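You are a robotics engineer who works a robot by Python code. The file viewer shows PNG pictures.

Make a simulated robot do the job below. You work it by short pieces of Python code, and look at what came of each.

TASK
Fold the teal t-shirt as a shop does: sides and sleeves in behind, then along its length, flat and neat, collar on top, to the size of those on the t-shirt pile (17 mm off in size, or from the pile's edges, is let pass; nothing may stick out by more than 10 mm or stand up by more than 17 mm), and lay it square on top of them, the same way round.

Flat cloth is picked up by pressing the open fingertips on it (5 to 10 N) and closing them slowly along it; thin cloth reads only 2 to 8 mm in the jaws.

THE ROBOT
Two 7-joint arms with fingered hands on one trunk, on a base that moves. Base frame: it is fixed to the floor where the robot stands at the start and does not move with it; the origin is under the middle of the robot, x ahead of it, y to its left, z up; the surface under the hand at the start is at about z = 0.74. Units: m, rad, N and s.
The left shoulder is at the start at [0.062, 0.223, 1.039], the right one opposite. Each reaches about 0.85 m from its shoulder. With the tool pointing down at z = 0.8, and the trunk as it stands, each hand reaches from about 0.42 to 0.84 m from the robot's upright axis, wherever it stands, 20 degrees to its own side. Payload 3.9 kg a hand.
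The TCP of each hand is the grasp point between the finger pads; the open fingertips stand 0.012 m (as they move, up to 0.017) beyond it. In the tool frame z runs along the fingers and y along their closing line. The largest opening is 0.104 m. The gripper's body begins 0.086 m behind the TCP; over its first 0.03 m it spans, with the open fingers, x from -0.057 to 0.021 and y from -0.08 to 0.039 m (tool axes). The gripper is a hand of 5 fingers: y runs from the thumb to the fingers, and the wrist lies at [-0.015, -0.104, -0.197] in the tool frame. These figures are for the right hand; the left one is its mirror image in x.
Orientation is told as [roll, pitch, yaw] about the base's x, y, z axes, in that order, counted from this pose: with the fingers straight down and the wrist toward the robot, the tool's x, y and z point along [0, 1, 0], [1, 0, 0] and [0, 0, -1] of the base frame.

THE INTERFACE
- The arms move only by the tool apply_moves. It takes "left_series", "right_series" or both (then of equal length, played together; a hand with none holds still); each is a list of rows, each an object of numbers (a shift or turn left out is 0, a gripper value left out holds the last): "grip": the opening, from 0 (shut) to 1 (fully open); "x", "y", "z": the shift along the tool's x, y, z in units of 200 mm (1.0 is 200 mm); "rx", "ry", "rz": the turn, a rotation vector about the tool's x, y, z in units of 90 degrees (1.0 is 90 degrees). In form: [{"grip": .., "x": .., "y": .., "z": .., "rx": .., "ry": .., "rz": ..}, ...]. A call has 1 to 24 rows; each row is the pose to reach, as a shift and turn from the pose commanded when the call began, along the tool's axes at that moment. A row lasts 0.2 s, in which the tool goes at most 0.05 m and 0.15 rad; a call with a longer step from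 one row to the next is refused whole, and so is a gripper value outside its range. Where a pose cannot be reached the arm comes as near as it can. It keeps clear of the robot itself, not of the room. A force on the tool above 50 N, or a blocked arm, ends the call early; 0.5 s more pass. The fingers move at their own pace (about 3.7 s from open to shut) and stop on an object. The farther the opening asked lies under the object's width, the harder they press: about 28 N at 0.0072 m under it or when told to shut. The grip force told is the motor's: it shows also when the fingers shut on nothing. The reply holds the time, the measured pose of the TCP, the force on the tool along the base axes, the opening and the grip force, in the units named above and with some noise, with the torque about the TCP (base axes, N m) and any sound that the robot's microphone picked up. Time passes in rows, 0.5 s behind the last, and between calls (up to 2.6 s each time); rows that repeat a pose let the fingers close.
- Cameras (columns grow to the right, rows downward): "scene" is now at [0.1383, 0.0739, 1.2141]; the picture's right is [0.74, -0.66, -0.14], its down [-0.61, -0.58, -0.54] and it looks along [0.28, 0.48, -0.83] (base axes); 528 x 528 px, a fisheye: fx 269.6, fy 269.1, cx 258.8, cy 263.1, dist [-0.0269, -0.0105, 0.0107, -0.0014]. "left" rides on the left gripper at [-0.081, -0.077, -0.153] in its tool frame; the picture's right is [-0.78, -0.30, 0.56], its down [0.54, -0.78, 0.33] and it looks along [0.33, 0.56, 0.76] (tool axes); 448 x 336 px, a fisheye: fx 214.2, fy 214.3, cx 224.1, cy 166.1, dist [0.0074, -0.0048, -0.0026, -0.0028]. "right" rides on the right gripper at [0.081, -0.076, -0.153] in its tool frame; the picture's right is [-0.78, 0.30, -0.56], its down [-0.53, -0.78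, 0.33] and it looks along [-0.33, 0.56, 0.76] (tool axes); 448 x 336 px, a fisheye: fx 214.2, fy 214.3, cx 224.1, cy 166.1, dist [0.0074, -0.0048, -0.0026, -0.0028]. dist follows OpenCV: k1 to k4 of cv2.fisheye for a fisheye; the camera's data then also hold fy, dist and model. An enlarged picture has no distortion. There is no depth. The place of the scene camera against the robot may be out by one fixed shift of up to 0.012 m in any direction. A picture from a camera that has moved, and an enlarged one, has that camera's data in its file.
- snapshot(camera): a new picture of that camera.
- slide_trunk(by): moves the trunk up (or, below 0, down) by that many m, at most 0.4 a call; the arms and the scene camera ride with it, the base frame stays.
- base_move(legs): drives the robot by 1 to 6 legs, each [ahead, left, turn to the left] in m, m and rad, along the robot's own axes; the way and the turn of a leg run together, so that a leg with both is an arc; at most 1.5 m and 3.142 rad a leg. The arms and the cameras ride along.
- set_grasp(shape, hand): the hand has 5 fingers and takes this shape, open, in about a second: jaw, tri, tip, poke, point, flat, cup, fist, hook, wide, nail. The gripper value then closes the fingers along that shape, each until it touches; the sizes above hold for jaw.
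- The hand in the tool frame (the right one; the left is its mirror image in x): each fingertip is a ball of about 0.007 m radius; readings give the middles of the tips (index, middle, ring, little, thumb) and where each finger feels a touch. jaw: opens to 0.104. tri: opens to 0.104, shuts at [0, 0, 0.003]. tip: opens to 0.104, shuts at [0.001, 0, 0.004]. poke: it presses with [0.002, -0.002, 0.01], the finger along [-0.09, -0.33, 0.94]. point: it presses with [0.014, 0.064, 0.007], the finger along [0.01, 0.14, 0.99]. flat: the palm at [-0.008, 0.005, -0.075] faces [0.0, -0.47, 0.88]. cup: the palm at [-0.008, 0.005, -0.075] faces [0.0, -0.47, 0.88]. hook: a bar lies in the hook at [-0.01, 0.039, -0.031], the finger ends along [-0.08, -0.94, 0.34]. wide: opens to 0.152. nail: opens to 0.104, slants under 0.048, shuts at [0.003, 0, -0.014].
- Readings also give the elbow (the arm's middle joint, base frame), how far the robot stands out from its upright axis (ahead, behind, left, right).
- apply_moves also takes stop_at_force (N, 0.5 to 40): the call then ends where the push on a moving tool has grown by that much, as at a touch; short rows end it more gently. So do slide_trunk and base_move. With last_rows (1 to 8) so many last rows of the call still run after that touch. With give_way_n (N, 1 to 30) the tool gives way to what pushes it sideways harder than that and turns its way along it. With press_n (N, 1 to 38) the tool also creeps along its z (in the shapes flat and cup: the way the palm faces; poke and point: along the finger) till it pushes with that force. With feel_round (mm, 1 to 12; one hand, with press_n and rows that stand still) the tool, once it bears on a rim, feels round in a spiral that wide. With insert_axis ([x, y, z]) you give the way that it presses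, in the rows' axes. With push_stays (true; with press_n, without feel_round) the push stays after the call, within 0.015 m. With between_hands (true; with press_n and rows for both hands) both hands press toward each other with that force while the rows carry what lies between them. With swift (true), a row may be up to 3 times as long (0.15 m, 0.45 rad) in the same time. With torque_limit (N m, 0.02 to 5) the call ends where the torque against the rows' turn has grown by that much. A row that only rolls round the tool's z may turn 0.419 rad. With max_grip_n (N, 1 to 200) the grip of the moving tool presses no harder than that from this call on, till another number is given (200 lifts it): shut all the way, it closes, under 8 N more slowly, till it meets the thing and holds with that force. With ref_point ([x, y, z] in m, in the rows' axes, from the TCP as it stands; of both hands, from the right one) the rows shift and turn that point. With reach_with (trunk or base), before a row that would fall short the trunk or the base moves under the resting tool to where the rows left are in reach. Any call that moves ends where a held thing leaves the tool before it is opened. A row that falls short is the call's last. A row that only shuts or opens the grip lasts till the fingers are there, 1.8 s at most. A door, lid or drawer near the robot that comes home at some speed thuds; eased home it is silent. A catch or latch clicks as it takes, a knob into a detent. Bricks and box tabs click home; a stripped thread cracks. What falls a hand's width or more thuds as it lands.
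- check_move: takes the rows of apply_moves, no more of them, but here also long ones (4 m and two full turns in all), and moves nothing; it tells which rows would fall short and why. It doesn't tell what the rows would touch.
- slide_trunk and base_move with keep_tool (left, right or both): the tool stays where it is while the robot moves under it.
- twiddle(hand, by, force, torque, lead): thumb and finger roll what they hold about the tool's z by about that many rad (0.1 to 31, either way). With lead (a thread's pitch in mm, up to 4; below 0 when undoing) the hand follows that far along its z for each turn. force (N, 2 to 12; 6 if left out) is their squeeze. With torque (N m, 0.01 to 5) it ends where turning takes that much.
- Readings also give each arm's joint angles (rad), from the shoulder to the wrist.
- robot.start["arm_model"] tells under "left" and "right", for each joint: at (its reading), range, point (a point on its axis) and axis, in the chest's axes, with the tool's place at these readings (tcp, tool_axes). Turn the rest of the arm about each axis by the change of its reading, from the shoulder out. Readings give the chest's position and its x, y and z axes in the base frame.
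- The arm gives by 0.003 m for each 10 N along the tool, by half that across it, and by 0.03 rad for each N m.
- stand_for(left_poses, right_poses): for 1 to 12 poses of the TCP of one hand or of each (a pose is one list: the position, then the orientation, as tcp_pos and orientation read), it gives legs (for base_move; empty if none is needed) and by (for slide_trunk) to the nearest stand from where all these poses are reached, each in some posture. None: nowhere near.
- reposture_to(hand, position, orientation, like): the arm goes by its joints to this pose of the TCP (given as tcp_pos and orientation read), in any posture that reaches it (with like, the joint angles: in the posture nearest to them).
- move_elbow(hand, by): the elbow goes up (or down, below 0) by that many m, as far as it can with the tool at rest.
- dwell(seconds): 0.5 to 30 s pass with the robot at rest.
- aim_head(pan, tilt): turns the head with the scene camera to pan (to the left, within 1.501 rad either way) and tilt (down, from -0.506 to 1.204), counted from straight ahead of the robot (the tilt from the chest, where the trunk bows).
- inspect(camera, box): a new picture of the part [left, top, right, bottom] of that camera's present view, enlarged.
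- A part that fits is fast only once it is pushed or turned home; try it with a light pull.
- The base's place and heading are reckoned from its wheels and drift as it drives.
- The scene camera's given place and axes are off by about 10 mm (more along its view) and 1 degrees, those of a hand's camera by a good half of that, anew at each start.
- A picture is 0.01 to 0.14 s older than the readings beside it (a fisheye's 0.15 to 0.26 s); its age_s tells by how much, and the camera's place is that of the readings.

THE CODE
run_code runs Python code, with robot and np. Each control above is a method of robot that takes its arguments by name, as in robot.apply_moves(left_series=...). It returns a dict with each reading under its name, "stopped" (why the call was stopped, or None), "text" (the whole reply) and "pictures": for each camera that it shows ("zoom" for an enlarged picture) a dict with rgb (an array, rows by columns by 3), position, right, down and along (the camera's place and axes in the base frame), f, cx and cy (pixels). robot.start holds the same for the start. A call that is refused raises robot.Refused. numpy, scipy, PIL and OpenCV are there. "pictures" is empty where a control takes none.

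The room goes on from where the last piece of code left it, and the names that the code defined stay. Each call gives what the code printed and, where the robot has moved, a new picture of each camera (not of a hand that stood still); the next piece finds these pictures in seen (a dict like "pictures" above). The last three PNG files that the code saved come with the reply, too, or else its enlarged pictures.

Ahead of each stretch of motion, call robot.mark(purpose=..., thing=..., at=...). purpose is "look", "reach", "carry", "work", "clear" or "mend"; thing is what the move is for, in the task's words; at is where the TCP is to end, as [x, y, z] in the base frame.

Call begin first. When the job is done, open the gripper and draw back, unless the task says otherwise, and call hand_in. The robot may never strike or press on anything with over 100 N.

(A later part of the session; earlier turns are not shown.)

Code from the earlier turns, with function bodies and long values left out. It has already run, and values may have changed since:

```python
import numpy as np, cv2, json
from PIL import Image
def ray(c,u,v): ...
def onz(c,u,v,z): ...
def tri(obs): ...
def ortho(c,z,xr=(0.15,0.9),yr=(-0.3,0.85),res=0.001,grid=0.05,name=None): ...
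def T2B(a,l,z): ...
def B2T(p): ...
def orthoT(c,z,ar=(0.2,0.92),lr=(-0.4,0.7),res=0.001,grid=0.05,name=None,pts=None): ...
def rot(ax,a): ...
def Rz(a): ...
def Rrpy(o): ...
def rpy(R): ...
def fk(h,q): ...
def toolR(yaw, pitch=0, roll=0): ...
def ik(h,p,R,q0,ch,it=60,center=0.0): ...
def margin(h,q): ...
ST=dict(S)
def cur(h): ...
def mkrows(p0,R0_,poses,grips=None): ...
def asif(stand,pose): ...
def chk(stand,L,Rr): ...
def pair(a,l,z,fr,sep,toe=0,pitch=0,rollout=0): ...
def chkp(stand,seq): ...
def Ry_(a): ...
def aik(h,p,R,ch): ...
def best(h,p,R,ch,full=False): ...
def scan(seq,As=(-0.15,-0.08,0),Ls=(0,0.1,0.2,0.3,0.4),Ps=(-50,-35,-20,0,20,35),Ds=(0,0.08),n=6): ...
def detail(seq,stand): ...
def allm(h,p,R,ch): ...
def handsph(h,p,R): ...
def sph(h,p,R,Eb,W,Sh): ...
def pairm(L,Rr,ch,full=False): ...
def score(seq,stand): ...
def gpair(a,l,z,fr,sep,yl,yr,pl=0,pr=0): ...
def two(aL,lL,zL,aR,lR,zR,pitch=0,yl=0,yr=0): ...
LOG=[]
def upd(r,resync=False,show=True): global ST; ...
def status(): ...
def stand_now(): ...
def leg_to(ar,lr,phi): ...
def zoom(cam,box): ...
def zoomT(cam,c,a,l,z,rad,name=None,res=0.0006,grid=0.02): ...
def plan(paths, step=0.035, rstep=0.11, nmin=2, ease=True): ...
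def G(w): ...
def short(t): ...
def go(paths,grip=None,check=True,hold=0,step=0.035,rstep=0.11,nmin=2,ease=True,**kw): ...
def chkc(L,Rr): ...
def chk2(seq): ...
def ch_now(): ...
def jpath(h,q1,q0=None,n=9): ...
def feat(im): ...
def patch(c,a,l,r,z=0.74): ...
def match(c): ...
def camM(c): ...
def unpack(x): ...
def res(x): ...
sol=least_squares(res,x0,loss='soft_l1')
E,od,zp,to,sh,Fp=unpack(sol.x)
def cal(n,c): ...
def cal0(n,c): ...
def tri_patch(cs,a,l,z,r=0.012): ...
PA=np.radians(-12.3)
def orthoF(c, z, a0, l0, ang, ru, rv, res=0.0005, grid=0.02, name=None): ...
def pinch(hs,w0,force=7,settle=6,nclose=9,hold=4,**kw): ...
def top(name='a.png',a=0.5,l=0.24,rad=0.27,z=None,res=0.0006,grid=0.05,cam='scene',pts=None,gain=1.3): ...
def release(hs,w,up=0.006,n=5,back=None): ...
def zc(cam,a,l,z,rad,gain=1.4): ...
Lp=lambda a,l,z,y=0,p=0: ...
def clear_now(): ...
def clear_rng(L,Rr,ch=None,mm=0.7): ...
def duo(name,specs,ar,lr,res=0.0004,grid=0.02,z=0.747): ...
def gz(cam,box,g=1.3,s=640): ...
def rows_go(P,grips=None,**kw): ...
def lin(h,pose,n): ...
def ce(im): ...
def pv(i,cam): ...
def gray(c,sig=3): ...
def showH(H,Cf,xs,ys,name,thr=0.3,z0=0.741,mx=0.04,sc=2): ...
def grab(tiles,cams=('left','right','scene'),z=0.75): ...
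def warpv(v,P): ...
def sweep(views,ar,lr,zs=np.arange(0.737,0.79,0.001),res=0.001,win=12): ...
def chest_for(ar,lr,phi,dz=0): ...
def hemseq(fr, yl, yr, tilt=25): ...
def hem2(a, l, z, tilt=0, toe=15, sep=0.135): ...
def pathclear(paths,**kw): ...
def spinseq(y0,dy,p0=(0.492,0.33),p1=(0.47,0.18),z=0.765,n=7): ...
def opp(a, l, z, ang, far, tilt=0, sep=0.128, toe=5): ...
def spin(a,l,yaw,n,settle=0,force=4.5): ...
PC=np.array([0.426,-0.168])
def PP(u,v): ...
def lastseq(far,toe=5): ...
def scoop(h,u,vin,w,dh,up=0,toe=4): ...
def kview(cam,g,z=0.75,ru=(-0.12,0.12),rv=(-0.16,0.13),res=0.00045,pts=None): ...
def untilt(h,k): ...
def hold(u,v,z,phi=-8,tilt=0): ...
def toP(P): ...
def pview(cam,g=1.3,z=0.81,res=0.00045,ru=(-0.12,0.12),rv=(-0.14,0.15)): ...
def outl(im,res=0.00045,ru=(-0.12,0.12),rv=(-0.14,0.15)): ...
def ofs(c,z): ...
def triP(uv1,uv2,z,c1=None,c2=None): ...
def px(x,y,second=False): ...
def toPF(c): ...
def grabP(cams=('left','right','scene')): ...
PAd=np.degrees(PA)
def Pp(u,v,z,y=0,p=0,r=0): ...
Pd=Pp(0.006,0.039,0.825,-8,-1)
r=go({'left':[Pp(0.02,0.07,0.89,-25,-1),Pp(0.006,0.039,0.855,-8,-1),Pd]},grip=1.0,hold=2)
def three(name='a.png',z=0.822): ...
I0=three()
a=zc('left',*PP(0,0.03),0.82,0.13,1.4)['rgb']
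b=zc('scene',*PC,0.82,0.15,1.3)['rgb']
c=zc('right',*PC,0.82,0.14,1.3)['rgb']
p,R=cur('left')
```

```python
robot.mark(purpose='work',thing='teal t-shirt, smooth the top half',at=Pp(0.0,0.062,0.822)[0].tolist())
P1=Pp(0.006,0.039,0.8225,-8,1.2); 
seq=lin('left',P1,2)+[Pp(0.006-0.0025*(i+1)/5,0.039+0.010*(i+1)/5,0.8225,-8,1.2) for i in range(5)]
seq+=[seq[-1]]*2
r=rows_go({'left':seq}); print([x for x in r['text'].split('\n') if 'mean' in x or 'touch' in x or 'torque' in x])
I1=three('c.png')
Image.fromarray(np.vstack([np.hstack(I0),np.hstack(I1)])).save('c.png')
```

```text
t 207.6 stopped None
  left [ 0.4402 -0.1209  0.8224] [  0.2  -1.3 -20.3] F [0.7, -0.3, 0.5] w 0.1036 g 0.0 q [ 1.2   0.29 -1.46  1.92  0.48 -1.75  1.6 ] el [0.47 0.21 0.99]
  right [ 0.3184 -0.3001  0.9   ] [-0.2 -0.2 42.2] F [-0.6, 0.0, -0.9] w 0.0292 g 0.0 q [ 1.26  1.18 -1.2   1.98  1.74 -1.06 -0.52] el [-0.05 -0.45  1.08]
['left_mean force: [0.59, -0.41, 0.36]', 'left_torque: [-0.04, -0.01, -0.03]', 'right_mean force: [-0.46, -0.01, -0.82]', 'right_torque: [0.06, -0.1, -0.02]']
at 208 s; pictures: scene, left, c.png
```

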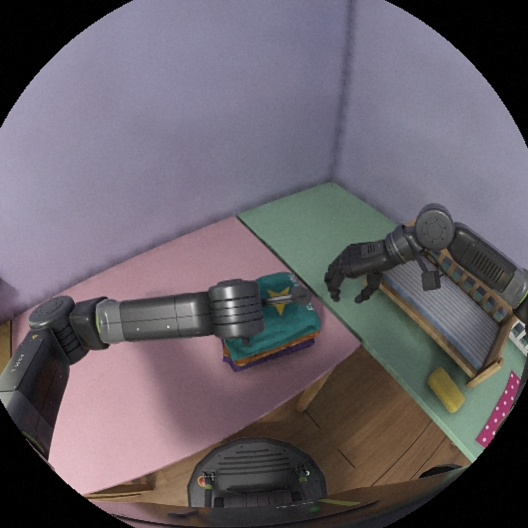

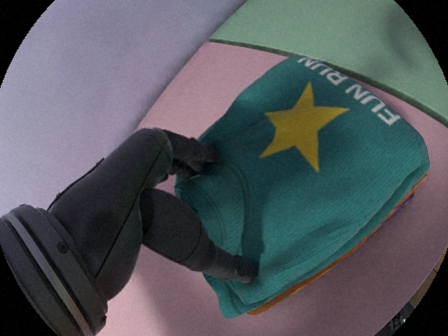

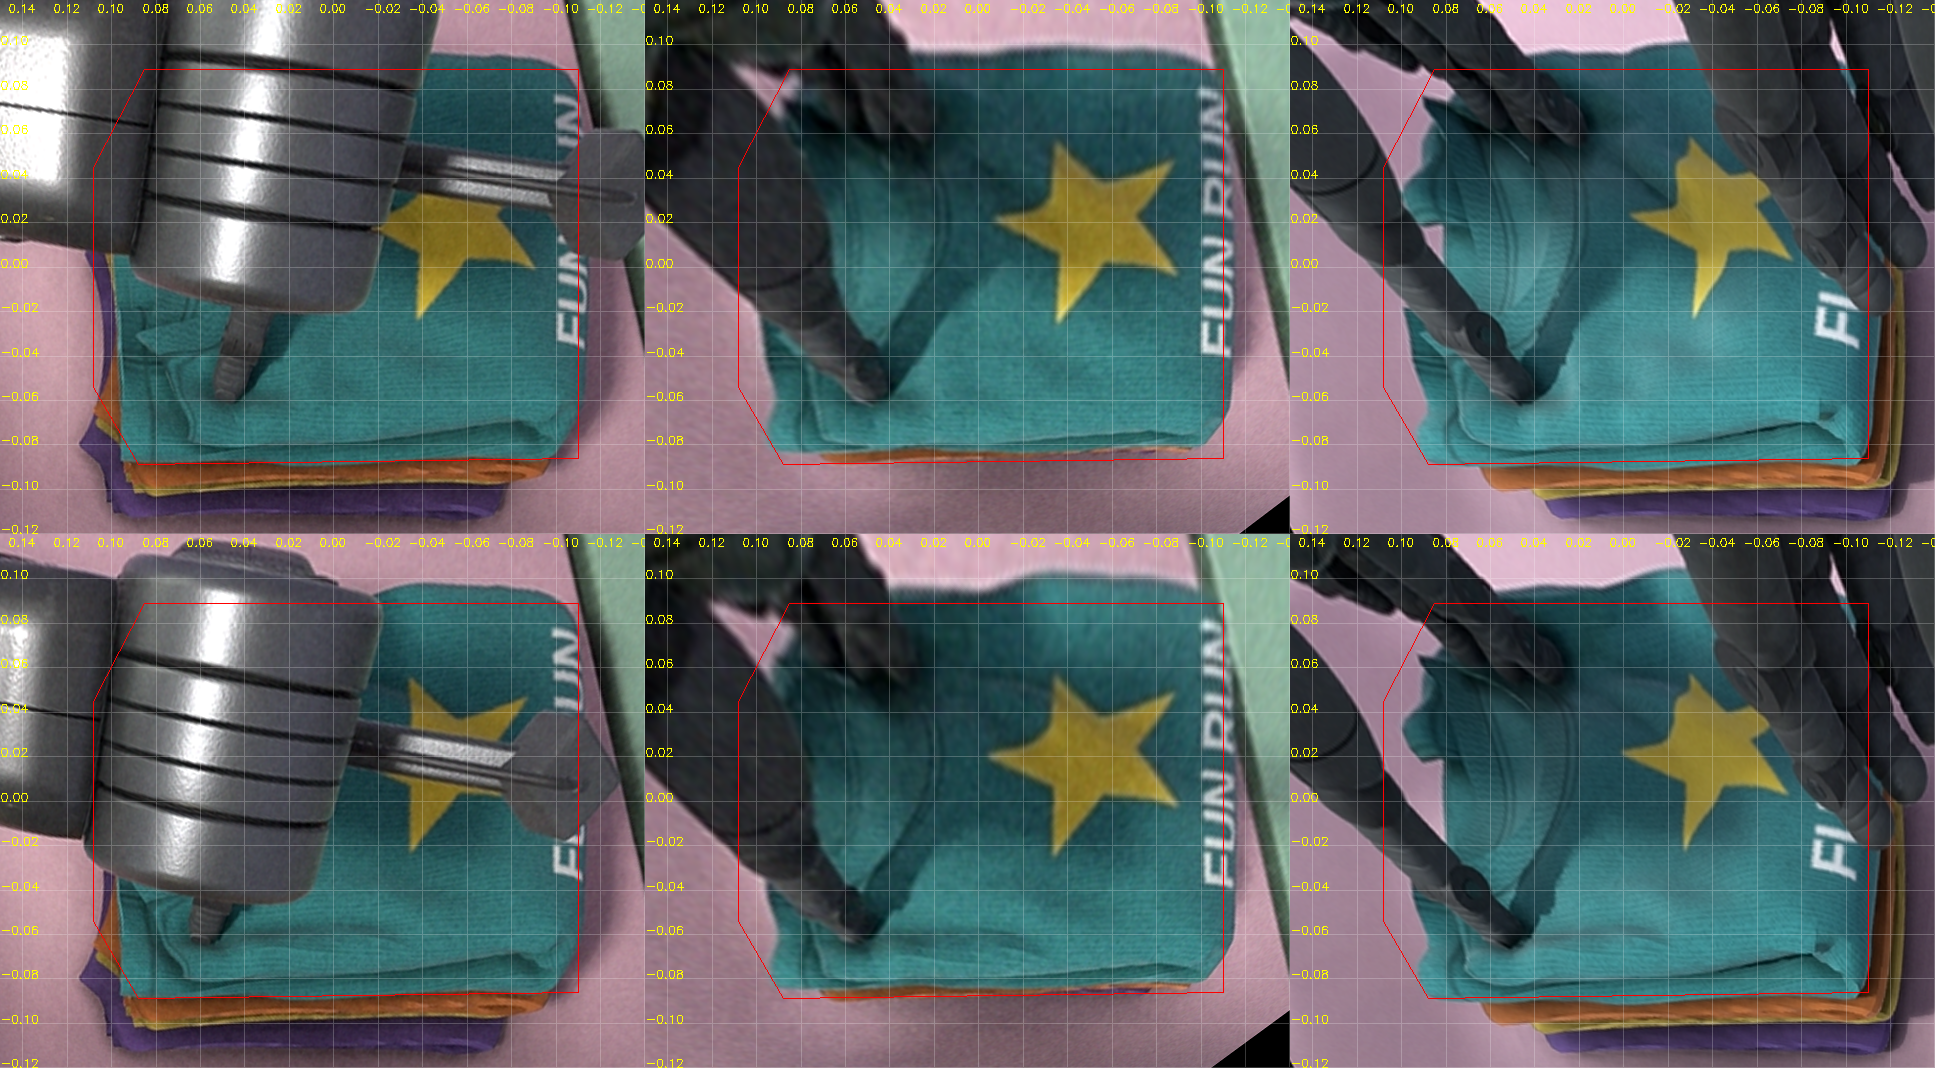

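```python
u0,v0=0.0035,0.049
seq=[Pp(u0,v0,0.8205,-8,1.2),Pp(u0,v0,0.8185,-8,1.2)]+[Pp(u0-0.002*(i+1)/5,v0+0.010*(i+1)/5,0.8185,-8,1.2) for i in range(5)]
seq+=[seq[-1]]*2
r=rows_go({'left':seq}); print([x for x in r['text'].split('\n') if 'mean' in x or 'touch' in x or 'torque' in x])
I2=three('c.png')
Image.fromarray(np.vstack([np.hstack(I1),np.hstack(I2)])).save('c.png')
```

```text
t 209.9 stopped None
  left [ 0.4405 -0.1115  0.8196] [  0.1  -1.4 -20.4] F [0.2, -1.2, 2.3] w 0.0916 g 0.0 q [ 1.19  0.32 -1.46  1.95  0.47 -1.75  1.6 ] el [0.47 0.22 0.99]
  right [ 0.3182 -0.3     0.9   ] [-0.2 -0.2 42.2] F [-0.4, 0.1, -0.7] w 0.0292 g 0.1 q [ 1.26  1.18 -1.2   1.98  1.74 -1.06 -0.52] el [-0.04 -0.45  1.08]
['left_mean force: [0.2, -1.46, 2.46]', 'left_torque: [0.0, -0.07, -0.06]', 'right_mean force: [-0.52, 0.02, -0.81]', 'right_torque: [0.05, -0.08, -0.01]']
at 210 s; pictures: scene, left, c.png
```

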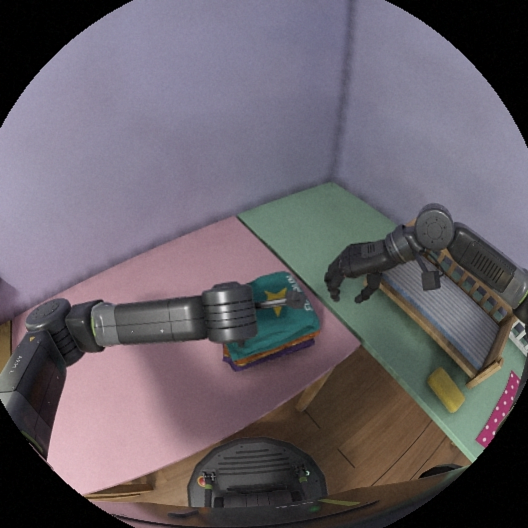

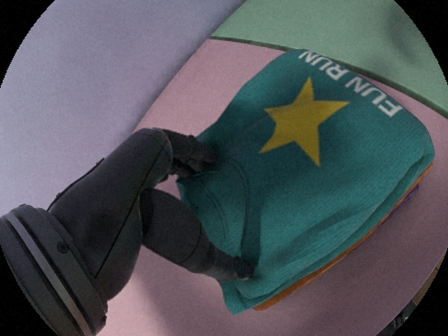

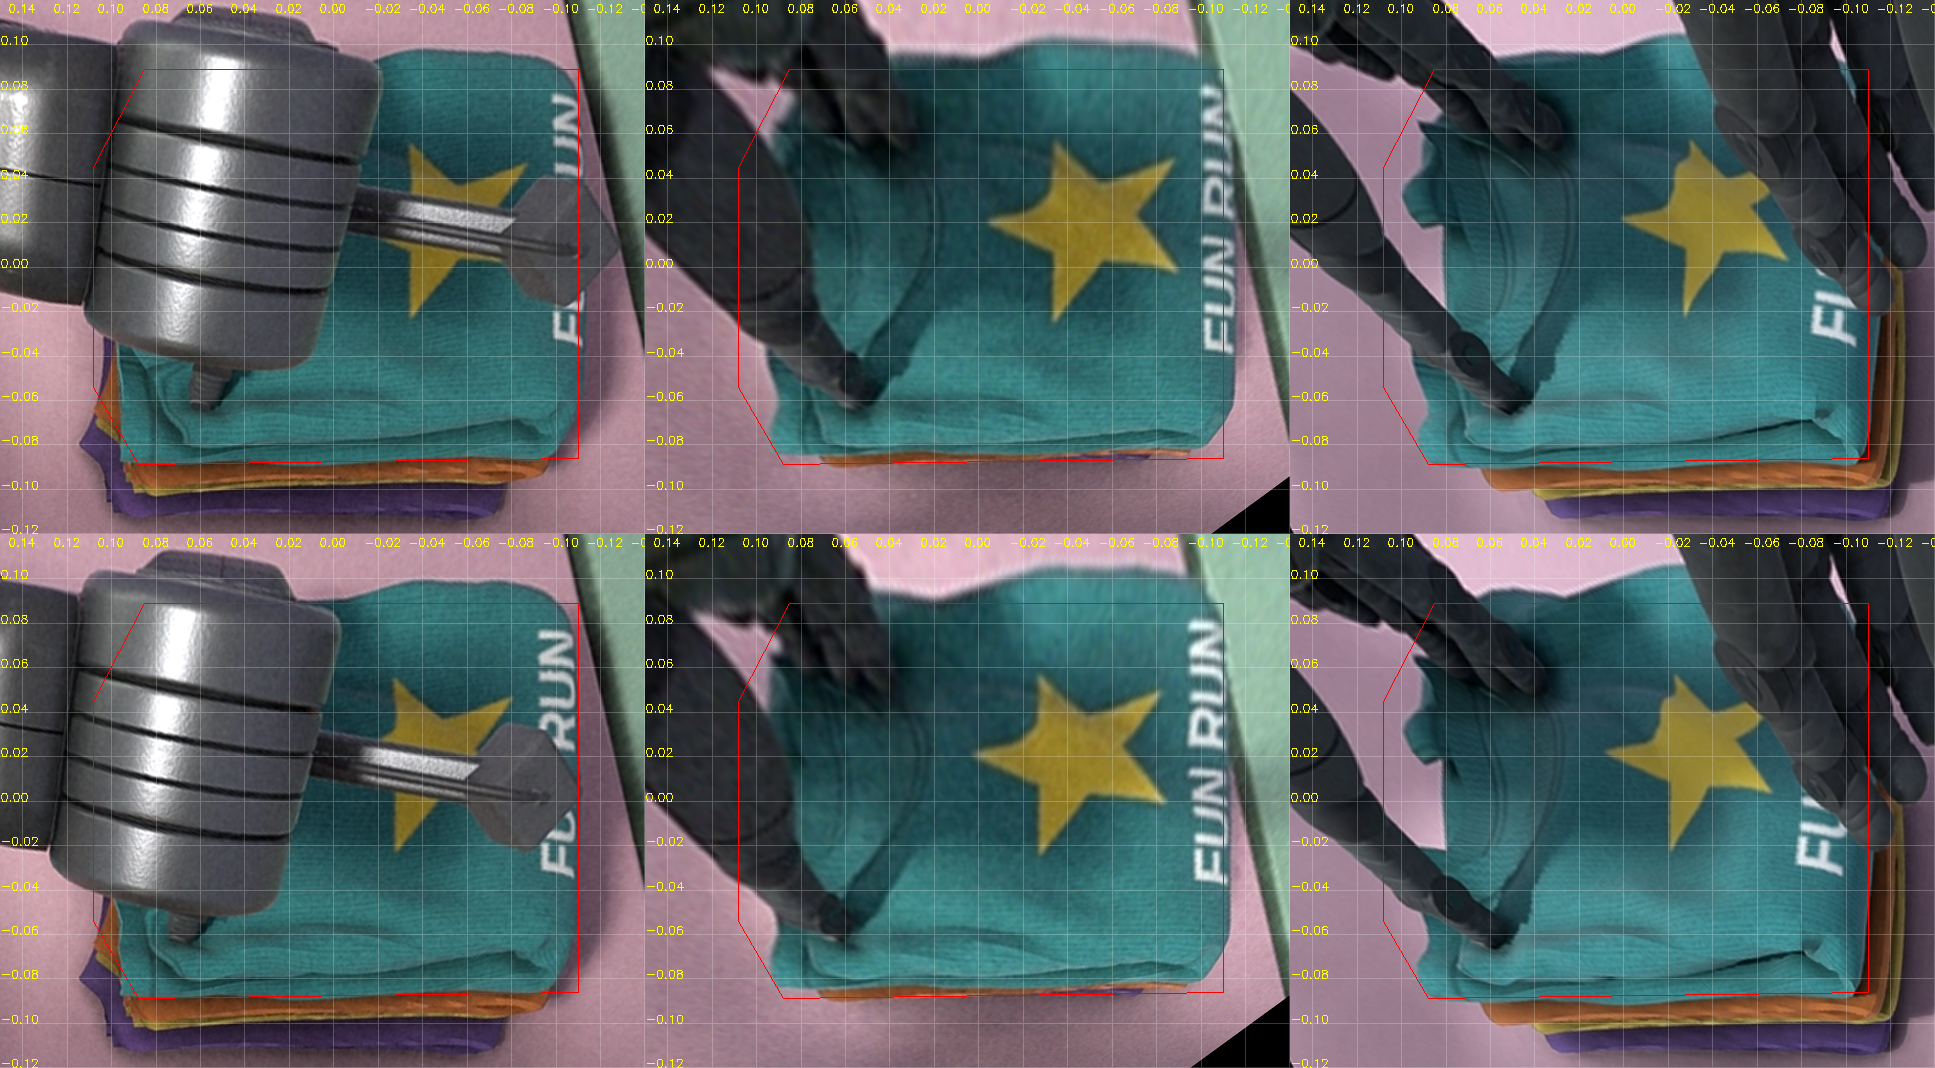

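```python
p,R=cur('left'); print(ST['left_fingertips']); print([toP(p+R@np.array(t)) for t in ST['left_fingertips']])
u0,v0=0.0015,0.059
seq=[Pp(u0-0.002*(i+1)/6,v0+0.013*(i+1)/6,0.8185,-8,1.2) for i in range(6)]
seq+=[seq[-1]]*2
r=rows_go({'left':seq}); print([x for x in r['text'].split('\n') if 'mean' in x or 'touch' in x or 'torque' in x])
p,R=cur('left'); print(ST['left_fingertips']); print([toP(p+R@np.array(t)) for t in ST['left_fingertips']])
I3=three('c.png')
Image.fromarray(np.vstack([np.hstack(I2),np.hstack(I3)])).save('c.png')
a=zc('left',*PP(0,0.03),0.82,0.13,1.4)['rgb']; b=zc('scene',*PC,0.82,0.15,1.3)['rgb']; c=zc('right',*PC,0.82,0.14,1.3)['rgb']
Image.fromarray(np.hstack([cv2.resize(x,(660,660),interpolation=cv2.INTER_CUBIC) for x in (a,b,c)])).save('b.png')
```

```text
[[-0.0052, 0.0574, 0.0033], [0.0114, 0.0583, 0.0044], [0.0286, 0.06, 0.0015], [0.043, 0.0574, -0.0186], [-0.0001, -0.0567, 0.002]]
[array([0.0583, 0.045 , 0.8177]), array([0.0616, 0.0613, 0.8167]), array([0.0656, 0.0781, 0.8197]), array([0.0646, 0.0928, 0.8397]), array([-0.0539,  0.0662,  0.8162])]
t 214.2 stopped None
  left [ 0.4409 -0.0982  0.8198] [  0.   -1.4 -20.4] F [0.8, -1.4, 1.9] w 0.0912 g 0.0 q [ 1.19  0.36 -1.47  2.    0.47 -1.75  1.62] el [0.47 0.23 0.99]
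  right [ 0.3183 -0.3001  0.8999] [-0.2 -0.2 42.2] F [-0.4, 0.3, -0.9] w 0.0292 g 0.0 q [ 1.26  1.18 -1.2   1.98  1.74 -1.06 -0.52] el [-0.04 -0.45  1.08]
['left_mean force: [0.63, -1.54, 2.24]', 'left_torque: [-0.04, -0.05, -0.01]', 'right_mean force: [-0.4, -0.02, -0.78]', 'right_torque: [0.03, -0.08, -0.02]']
[[-0.0056, 0.05, 0.0058], [0.0114, 0.0583, 0.0044], [0.0286, 0.06, 0.0015], [0.043, 0.0574, -0.0186], [-0.0011, -0.0547, 0.0018]]
[array([0.0485, 0.0588, 0.8153]), array([0.0591, 0.0744, 0.8169]), array([0.0631, 0.0912, 0.8198]), array([0.0621, 0.1059, 0.8398]), array([-0.0546,  0.078 ,  0.8166])]
at 217 s; pictures: scene, left, c.png, b.png
```

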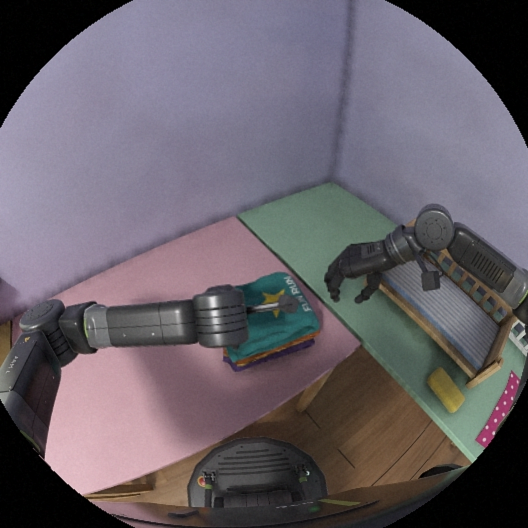

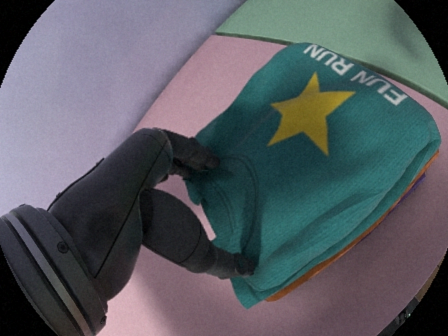

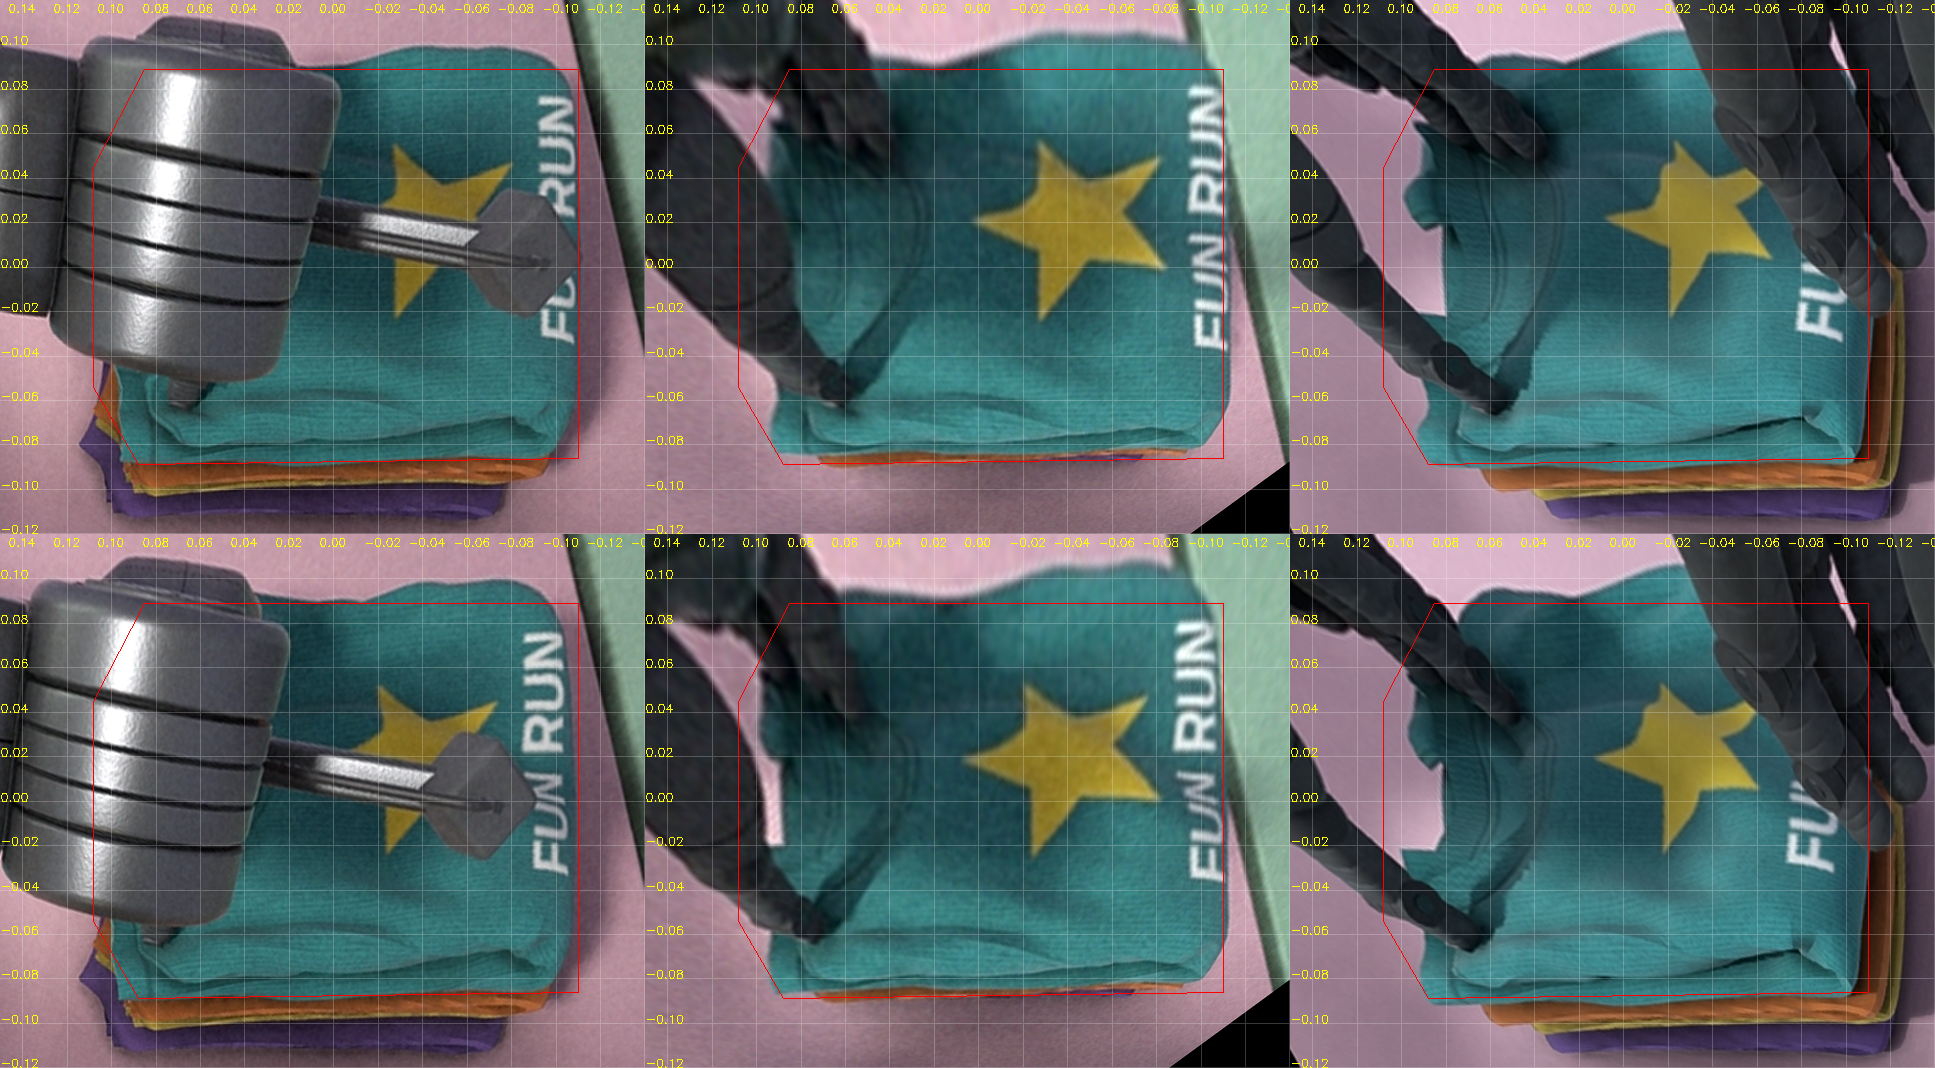

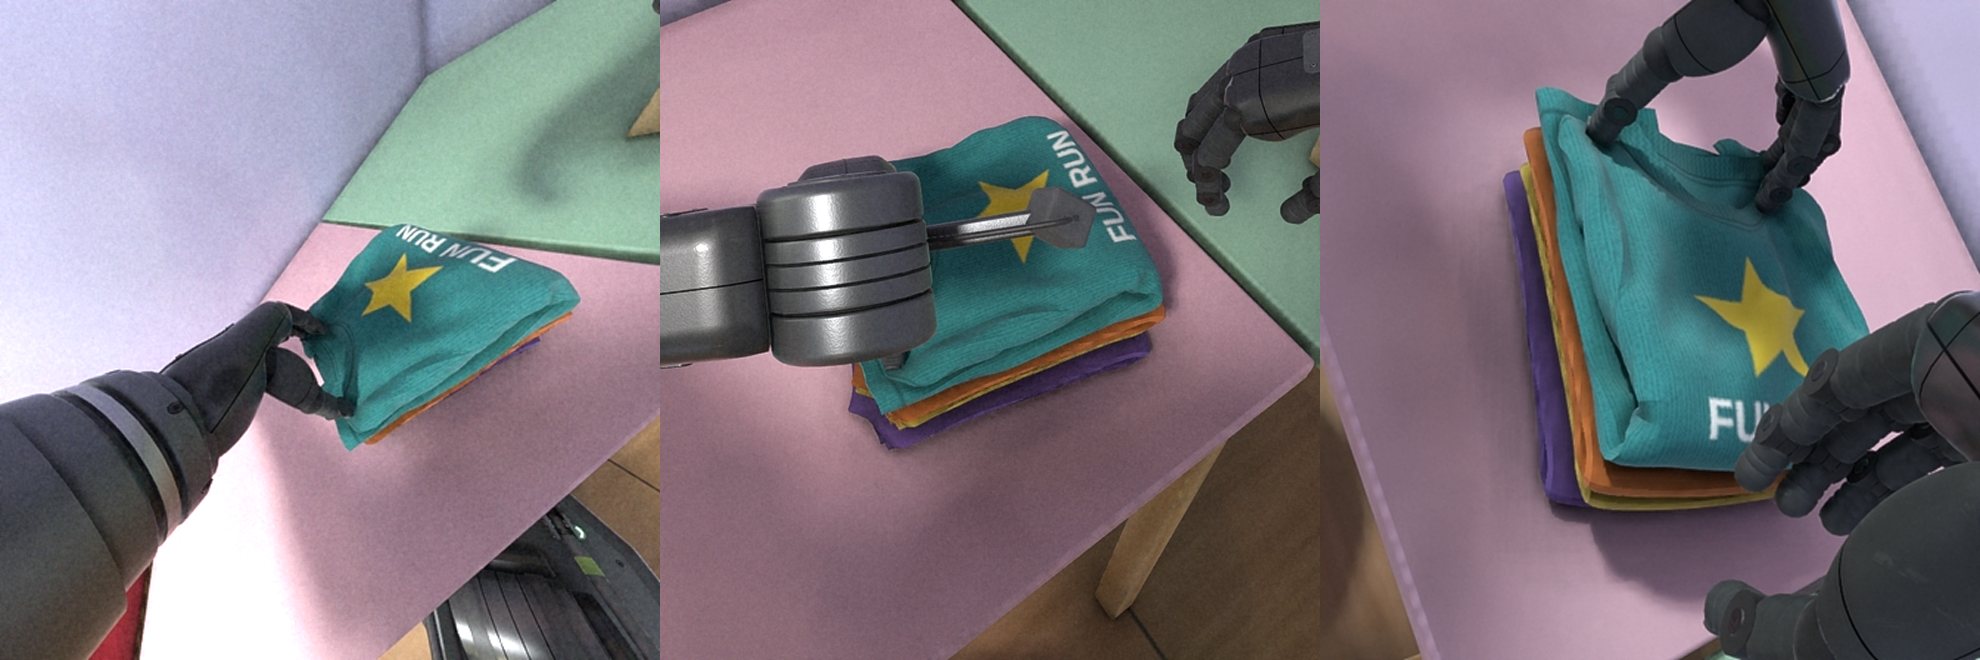

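```python
def hm(name='a.png',cams=('left','right','scene'),zmax=0.875):
    V=grabP(cams); H,Cf,xs,ys=sweep(V,(-0.11,0.11),(-0.14,0.13),zs=np.arange(0.795,zmax,0.001),win=15)
    showH(H,Cf,xs,ys,name,thr=0.15,z0=0.80,mx=0.06,sc=3); return V,H,Cf,xs,ys
V1,H1,C1,xs,ys=hm()
print(LOG[-1]['text'])
```

```text
clock: 214.2
left_tcp_pos: [0.4471, 0.064, 0.8198]
left_orientation: [0.0, -0.025, 0.005]
left_ft_force: [0.8, -1.4, 1.9]
left_mean force: [0.63, -1.54, 2.24]
left_torque: [-0.04, -0.05, -0.01]
left_gripper_width: 0.0912
left_gripper_force: 0.0
left_shape: jaw
left_fingertips: [[-0.0056, 0.05, 0.0058], [0.0114, 0.0583, 0.0044], [0.0286, 0.06, 0.0015], [0.043, 0.0574, -0.0186], [-0.0011, -0.0547, 0.0018]]
left_joint angles: [1.187, 0.356, -1.471, 1.995, 0.473, -1.747, 1.616]
left_elbow: [0.361, 0.381, 0.99]
right_tcp_pos: [0.4038, -0.1682, 0.8999]
right_orientation: [-0.003, -0.003, 1.098]
right_ft_force: [-0.4, 0.3, -0.9]
right_mean force: [-0.4, -0.02, -0.78]
right_torque: [0.03, -0.08, -0.02]
right_gripper_width: 0.0292
right_gripper_force: 0.0
right_shape: jaw
right_fingertips: [[0.0059, 0.022, 0.0037], [-0.0109, 0.0222, 0.0044], [-0.0285, 0.023, -0.0002], [-0.0444, 0.0242, -0.0126], [0.0003, -0.0233, 0.0031]]
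right_joint angles: [1.264, 1.18, -1.203, 1.979, 1.744, -1.056, -0.518]
right_elbow: [0.116, -0.433, 1.081]
left joints allow a turn about the tool's z of: [4.363, -1.396]
trunk travel left (down, up): [-0.245, 0.146]
robot x, y, heading: [0.0101, 0.1009, -0.12]
stands out: [0.51, 0.4, 0.38, 0.59]
chest position: [0.0045, 0.1005, 1.1302]
chest axes: [[0.99, -0.117, -0.0786], [0.1175, 0.9931, 0.0015], [0.0779, -0.0108, 0.9969]]
head pan, tilt: [-0.099, 0.723]
at 219 s; pictures: a.png
```

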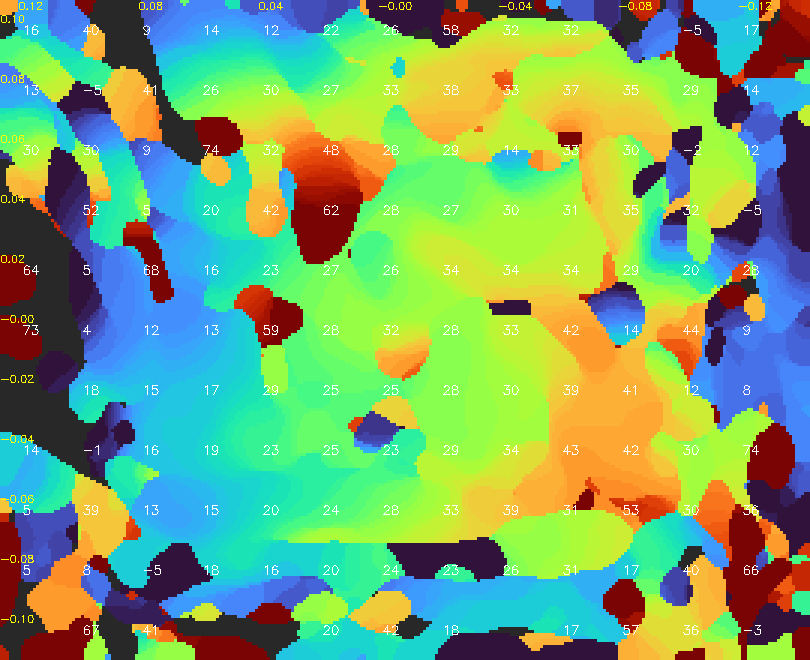

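```python
def flatP(h,u,v,z,y,p=28.1,r=0):
    # palm point at (u,v,z)
    R=toolR(PAd+y,p,r); s=1 if h=='right' else -1
    return (T2B(*PP(u,v),z)-R@np.array([-0.008*s,0.005,-0.075]),R)
ch=ch_now()
for h,ys_ in(('right',(0,15,30,45,60,75,90)),('left',(-30,-45,-60,-75,-90,-105))):
    for y in ys_:
        f=np.array([np.cos(np.radians(y)),np.sin(np.radians(y))]); o=[]
        for c in ((0,-0.07),(-0.04,-0.06),(0.04,-0.06),(0,0.04)):
            q=np.array(c)-f*0.04
            A=allm(h,*flatP(h,*q,0.82,y),ch); o.append(None if A is None else round(float(A[0].max()),2))
        print(h,y,o)
```

```text
right 0 [0.46, 0.36, 0.58, 0.5]
right 15 [0.51, 0.4, 0.62, 0.49]
right 30 [0.62, 0.49, 0.73, 0.55]
right 45 [0.77, 0.63, 0.89, 0.66]
right 60 [0.86, 0.81, 0.85, 0.82]
right 75 [0.8, 0.79, 0.81, 0.85]
right 90 [0.63, 0.68, 0.54, 0.81]
left -30 [0.51, 0.51, 0.56, 0.55]
left -45 [0.64, 0.65, 0.69, 0.53]
left -60 [0.74, 0.69, 0.77, 0.57]
left -75 [0.79, 0.76, 0.81, 0.67]
left -90 [0.79, 0.83, 0.78, 0.83]
left -105 [0.71, 0.78, 0.67, 0.84]
at 219 s; pictures: none, as the robot has not moved
```

```python
E=Pp(0.03,0.17,0.89,-80,10)
robot.mark(purpose='clear',thing='teal t-shirt',at=E[0].tolist())
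r=go({'left':[Pp(-0.0005,0.073,0.85,-8,1.2),Pp(0.005,0.10,0.88,-25,3),E]},grip=1.0)
I4=three('c.png')
V2,H2,C2,xs,ys=hm()
a=zc('left',*PP(0,0.03),0.82,0.13,1.4)['rgb']; b=zc('scene',*PC,0.82,0.15,1.3)['rgb']; c=zc('right',*PC,0.82,0.14,1.3)['rgb']
Image.fromarray(np.hstack([cv2.resize(x,(660,660),interpolation=cv2.INTER_CUBIC) for x in (a,b,c)])).save('b.png')
```

```text
rows 15
t 222.9 stopped None
  left [ 0.4922 -0.0078  0.8901] [  0.  -10.  -92.2] F [0.4, 0.1, -0.7] w 0.0992 g 0.1 q [ 1.34  1.02 -1.39  2.02  1.53 -0.75 -0.2 ] el [0.46 0.43 1.07]
  right [ 0.3185 -0.2994  0.9002] [-0.2 -0.1 42.2] F [-0.5, -0.2, -0.9] w 0.0292 g 0.0 q [ 1.26  1.18 -1.2   1.98  1.74 -1.06 -0.52] el [-0.05 -0.45  1.08]
Traceback (most recent call last):
  File "code99", line 2, in three
    ims=[outl(pview(c,1.3,z=z)) for c in ('scene','left','right')]
              ~~~~~^^^^^^^^^^^
  File "code87", line 4, in pview
    return orthoF(zc(cam,*PC,z,0.15,g),z,*PC,PA,ru,rv,res,0.02)
                  ~~^^^^^^^^^^^^^^^^^^
  File "code33", line 3, in zc
    c=robot.snapshot(camera=cam)['pictures'][cam]; zz=cal(cam,zoomT(cam,c,a,l,z,rad)); zz['rgb']=np.clip(zz['rgb']*gain,0,255).astype(np.uint8); return zz
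                                                      ~~~^^^^^^^^^^^^^^^^^^^^^^^^^^^^
  File "code23", line 29, in cal
    c=dict(c); M=camM(c); c['position']=c['position']+M@E[n][:3]+(sh if n=='scene' else 0); M=M@Ro.from_rotvec(E[n][3:]).as_matrix()
                                                        ~^^^
TypeError: tuple indices must be integers or slices, not str
at 223 s; pictures: scene, left, 522_zoom.png
```

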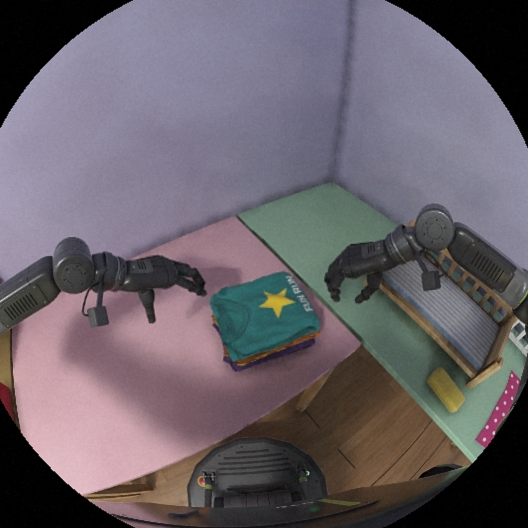

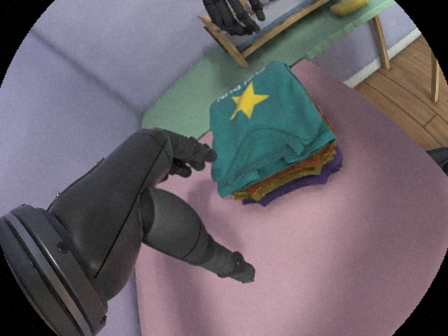

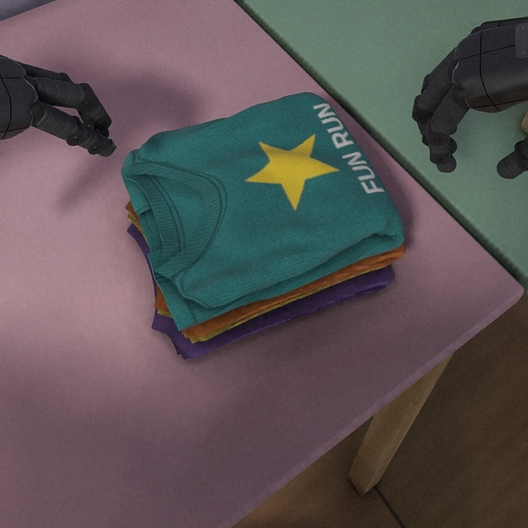

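```python
import gc
E={n:sol.x[6*i:6*i+6].copy() for i,n in enumerate(['scene','left','right'])}; ECAL=dict(E)
print(sol.x[25:28],sh)
cc=toPF(cal('scene',robot.snapshot(camera='scene')['pictures']['scene'])); print(cc['position'],V1[2][0]['position'],cc['along'],V1[2][0]['along'])
def trip(name='b.png'):
    a=zc('left',*PP(0,0.03),0.82,0.13,1.4)['rgb']; b=zc('scene',*PC,0.82,0.15,1.3)['rgb']; c=zc('right',*PC,0.82,0.14,1.3)['rgb']
    Image.fromarray(np.hstack([cv2.resize(x,(660,660),interpolation=cv2.INTER_CUBIC) for x in (a,b,c)])).save(name)
I4=three('c.png',z=0.818)
V2,H2,C2,xs,ys=hm(); trip()
```

```text
[ 0.00349327  0.00307835 -0.00393021] [ 0.00349327  0.00307835 -0.00393021]
[-0.32348865  0.01319666  1.31422421] [-0.32346199  0.01167024  1.31452057] [ 0.69364163 -0.00757349 -0.72033717] [ 0.69376484 -0.00672522 -0.72013805]
at 223 s; pictures: c.png, a.png, b.png
```

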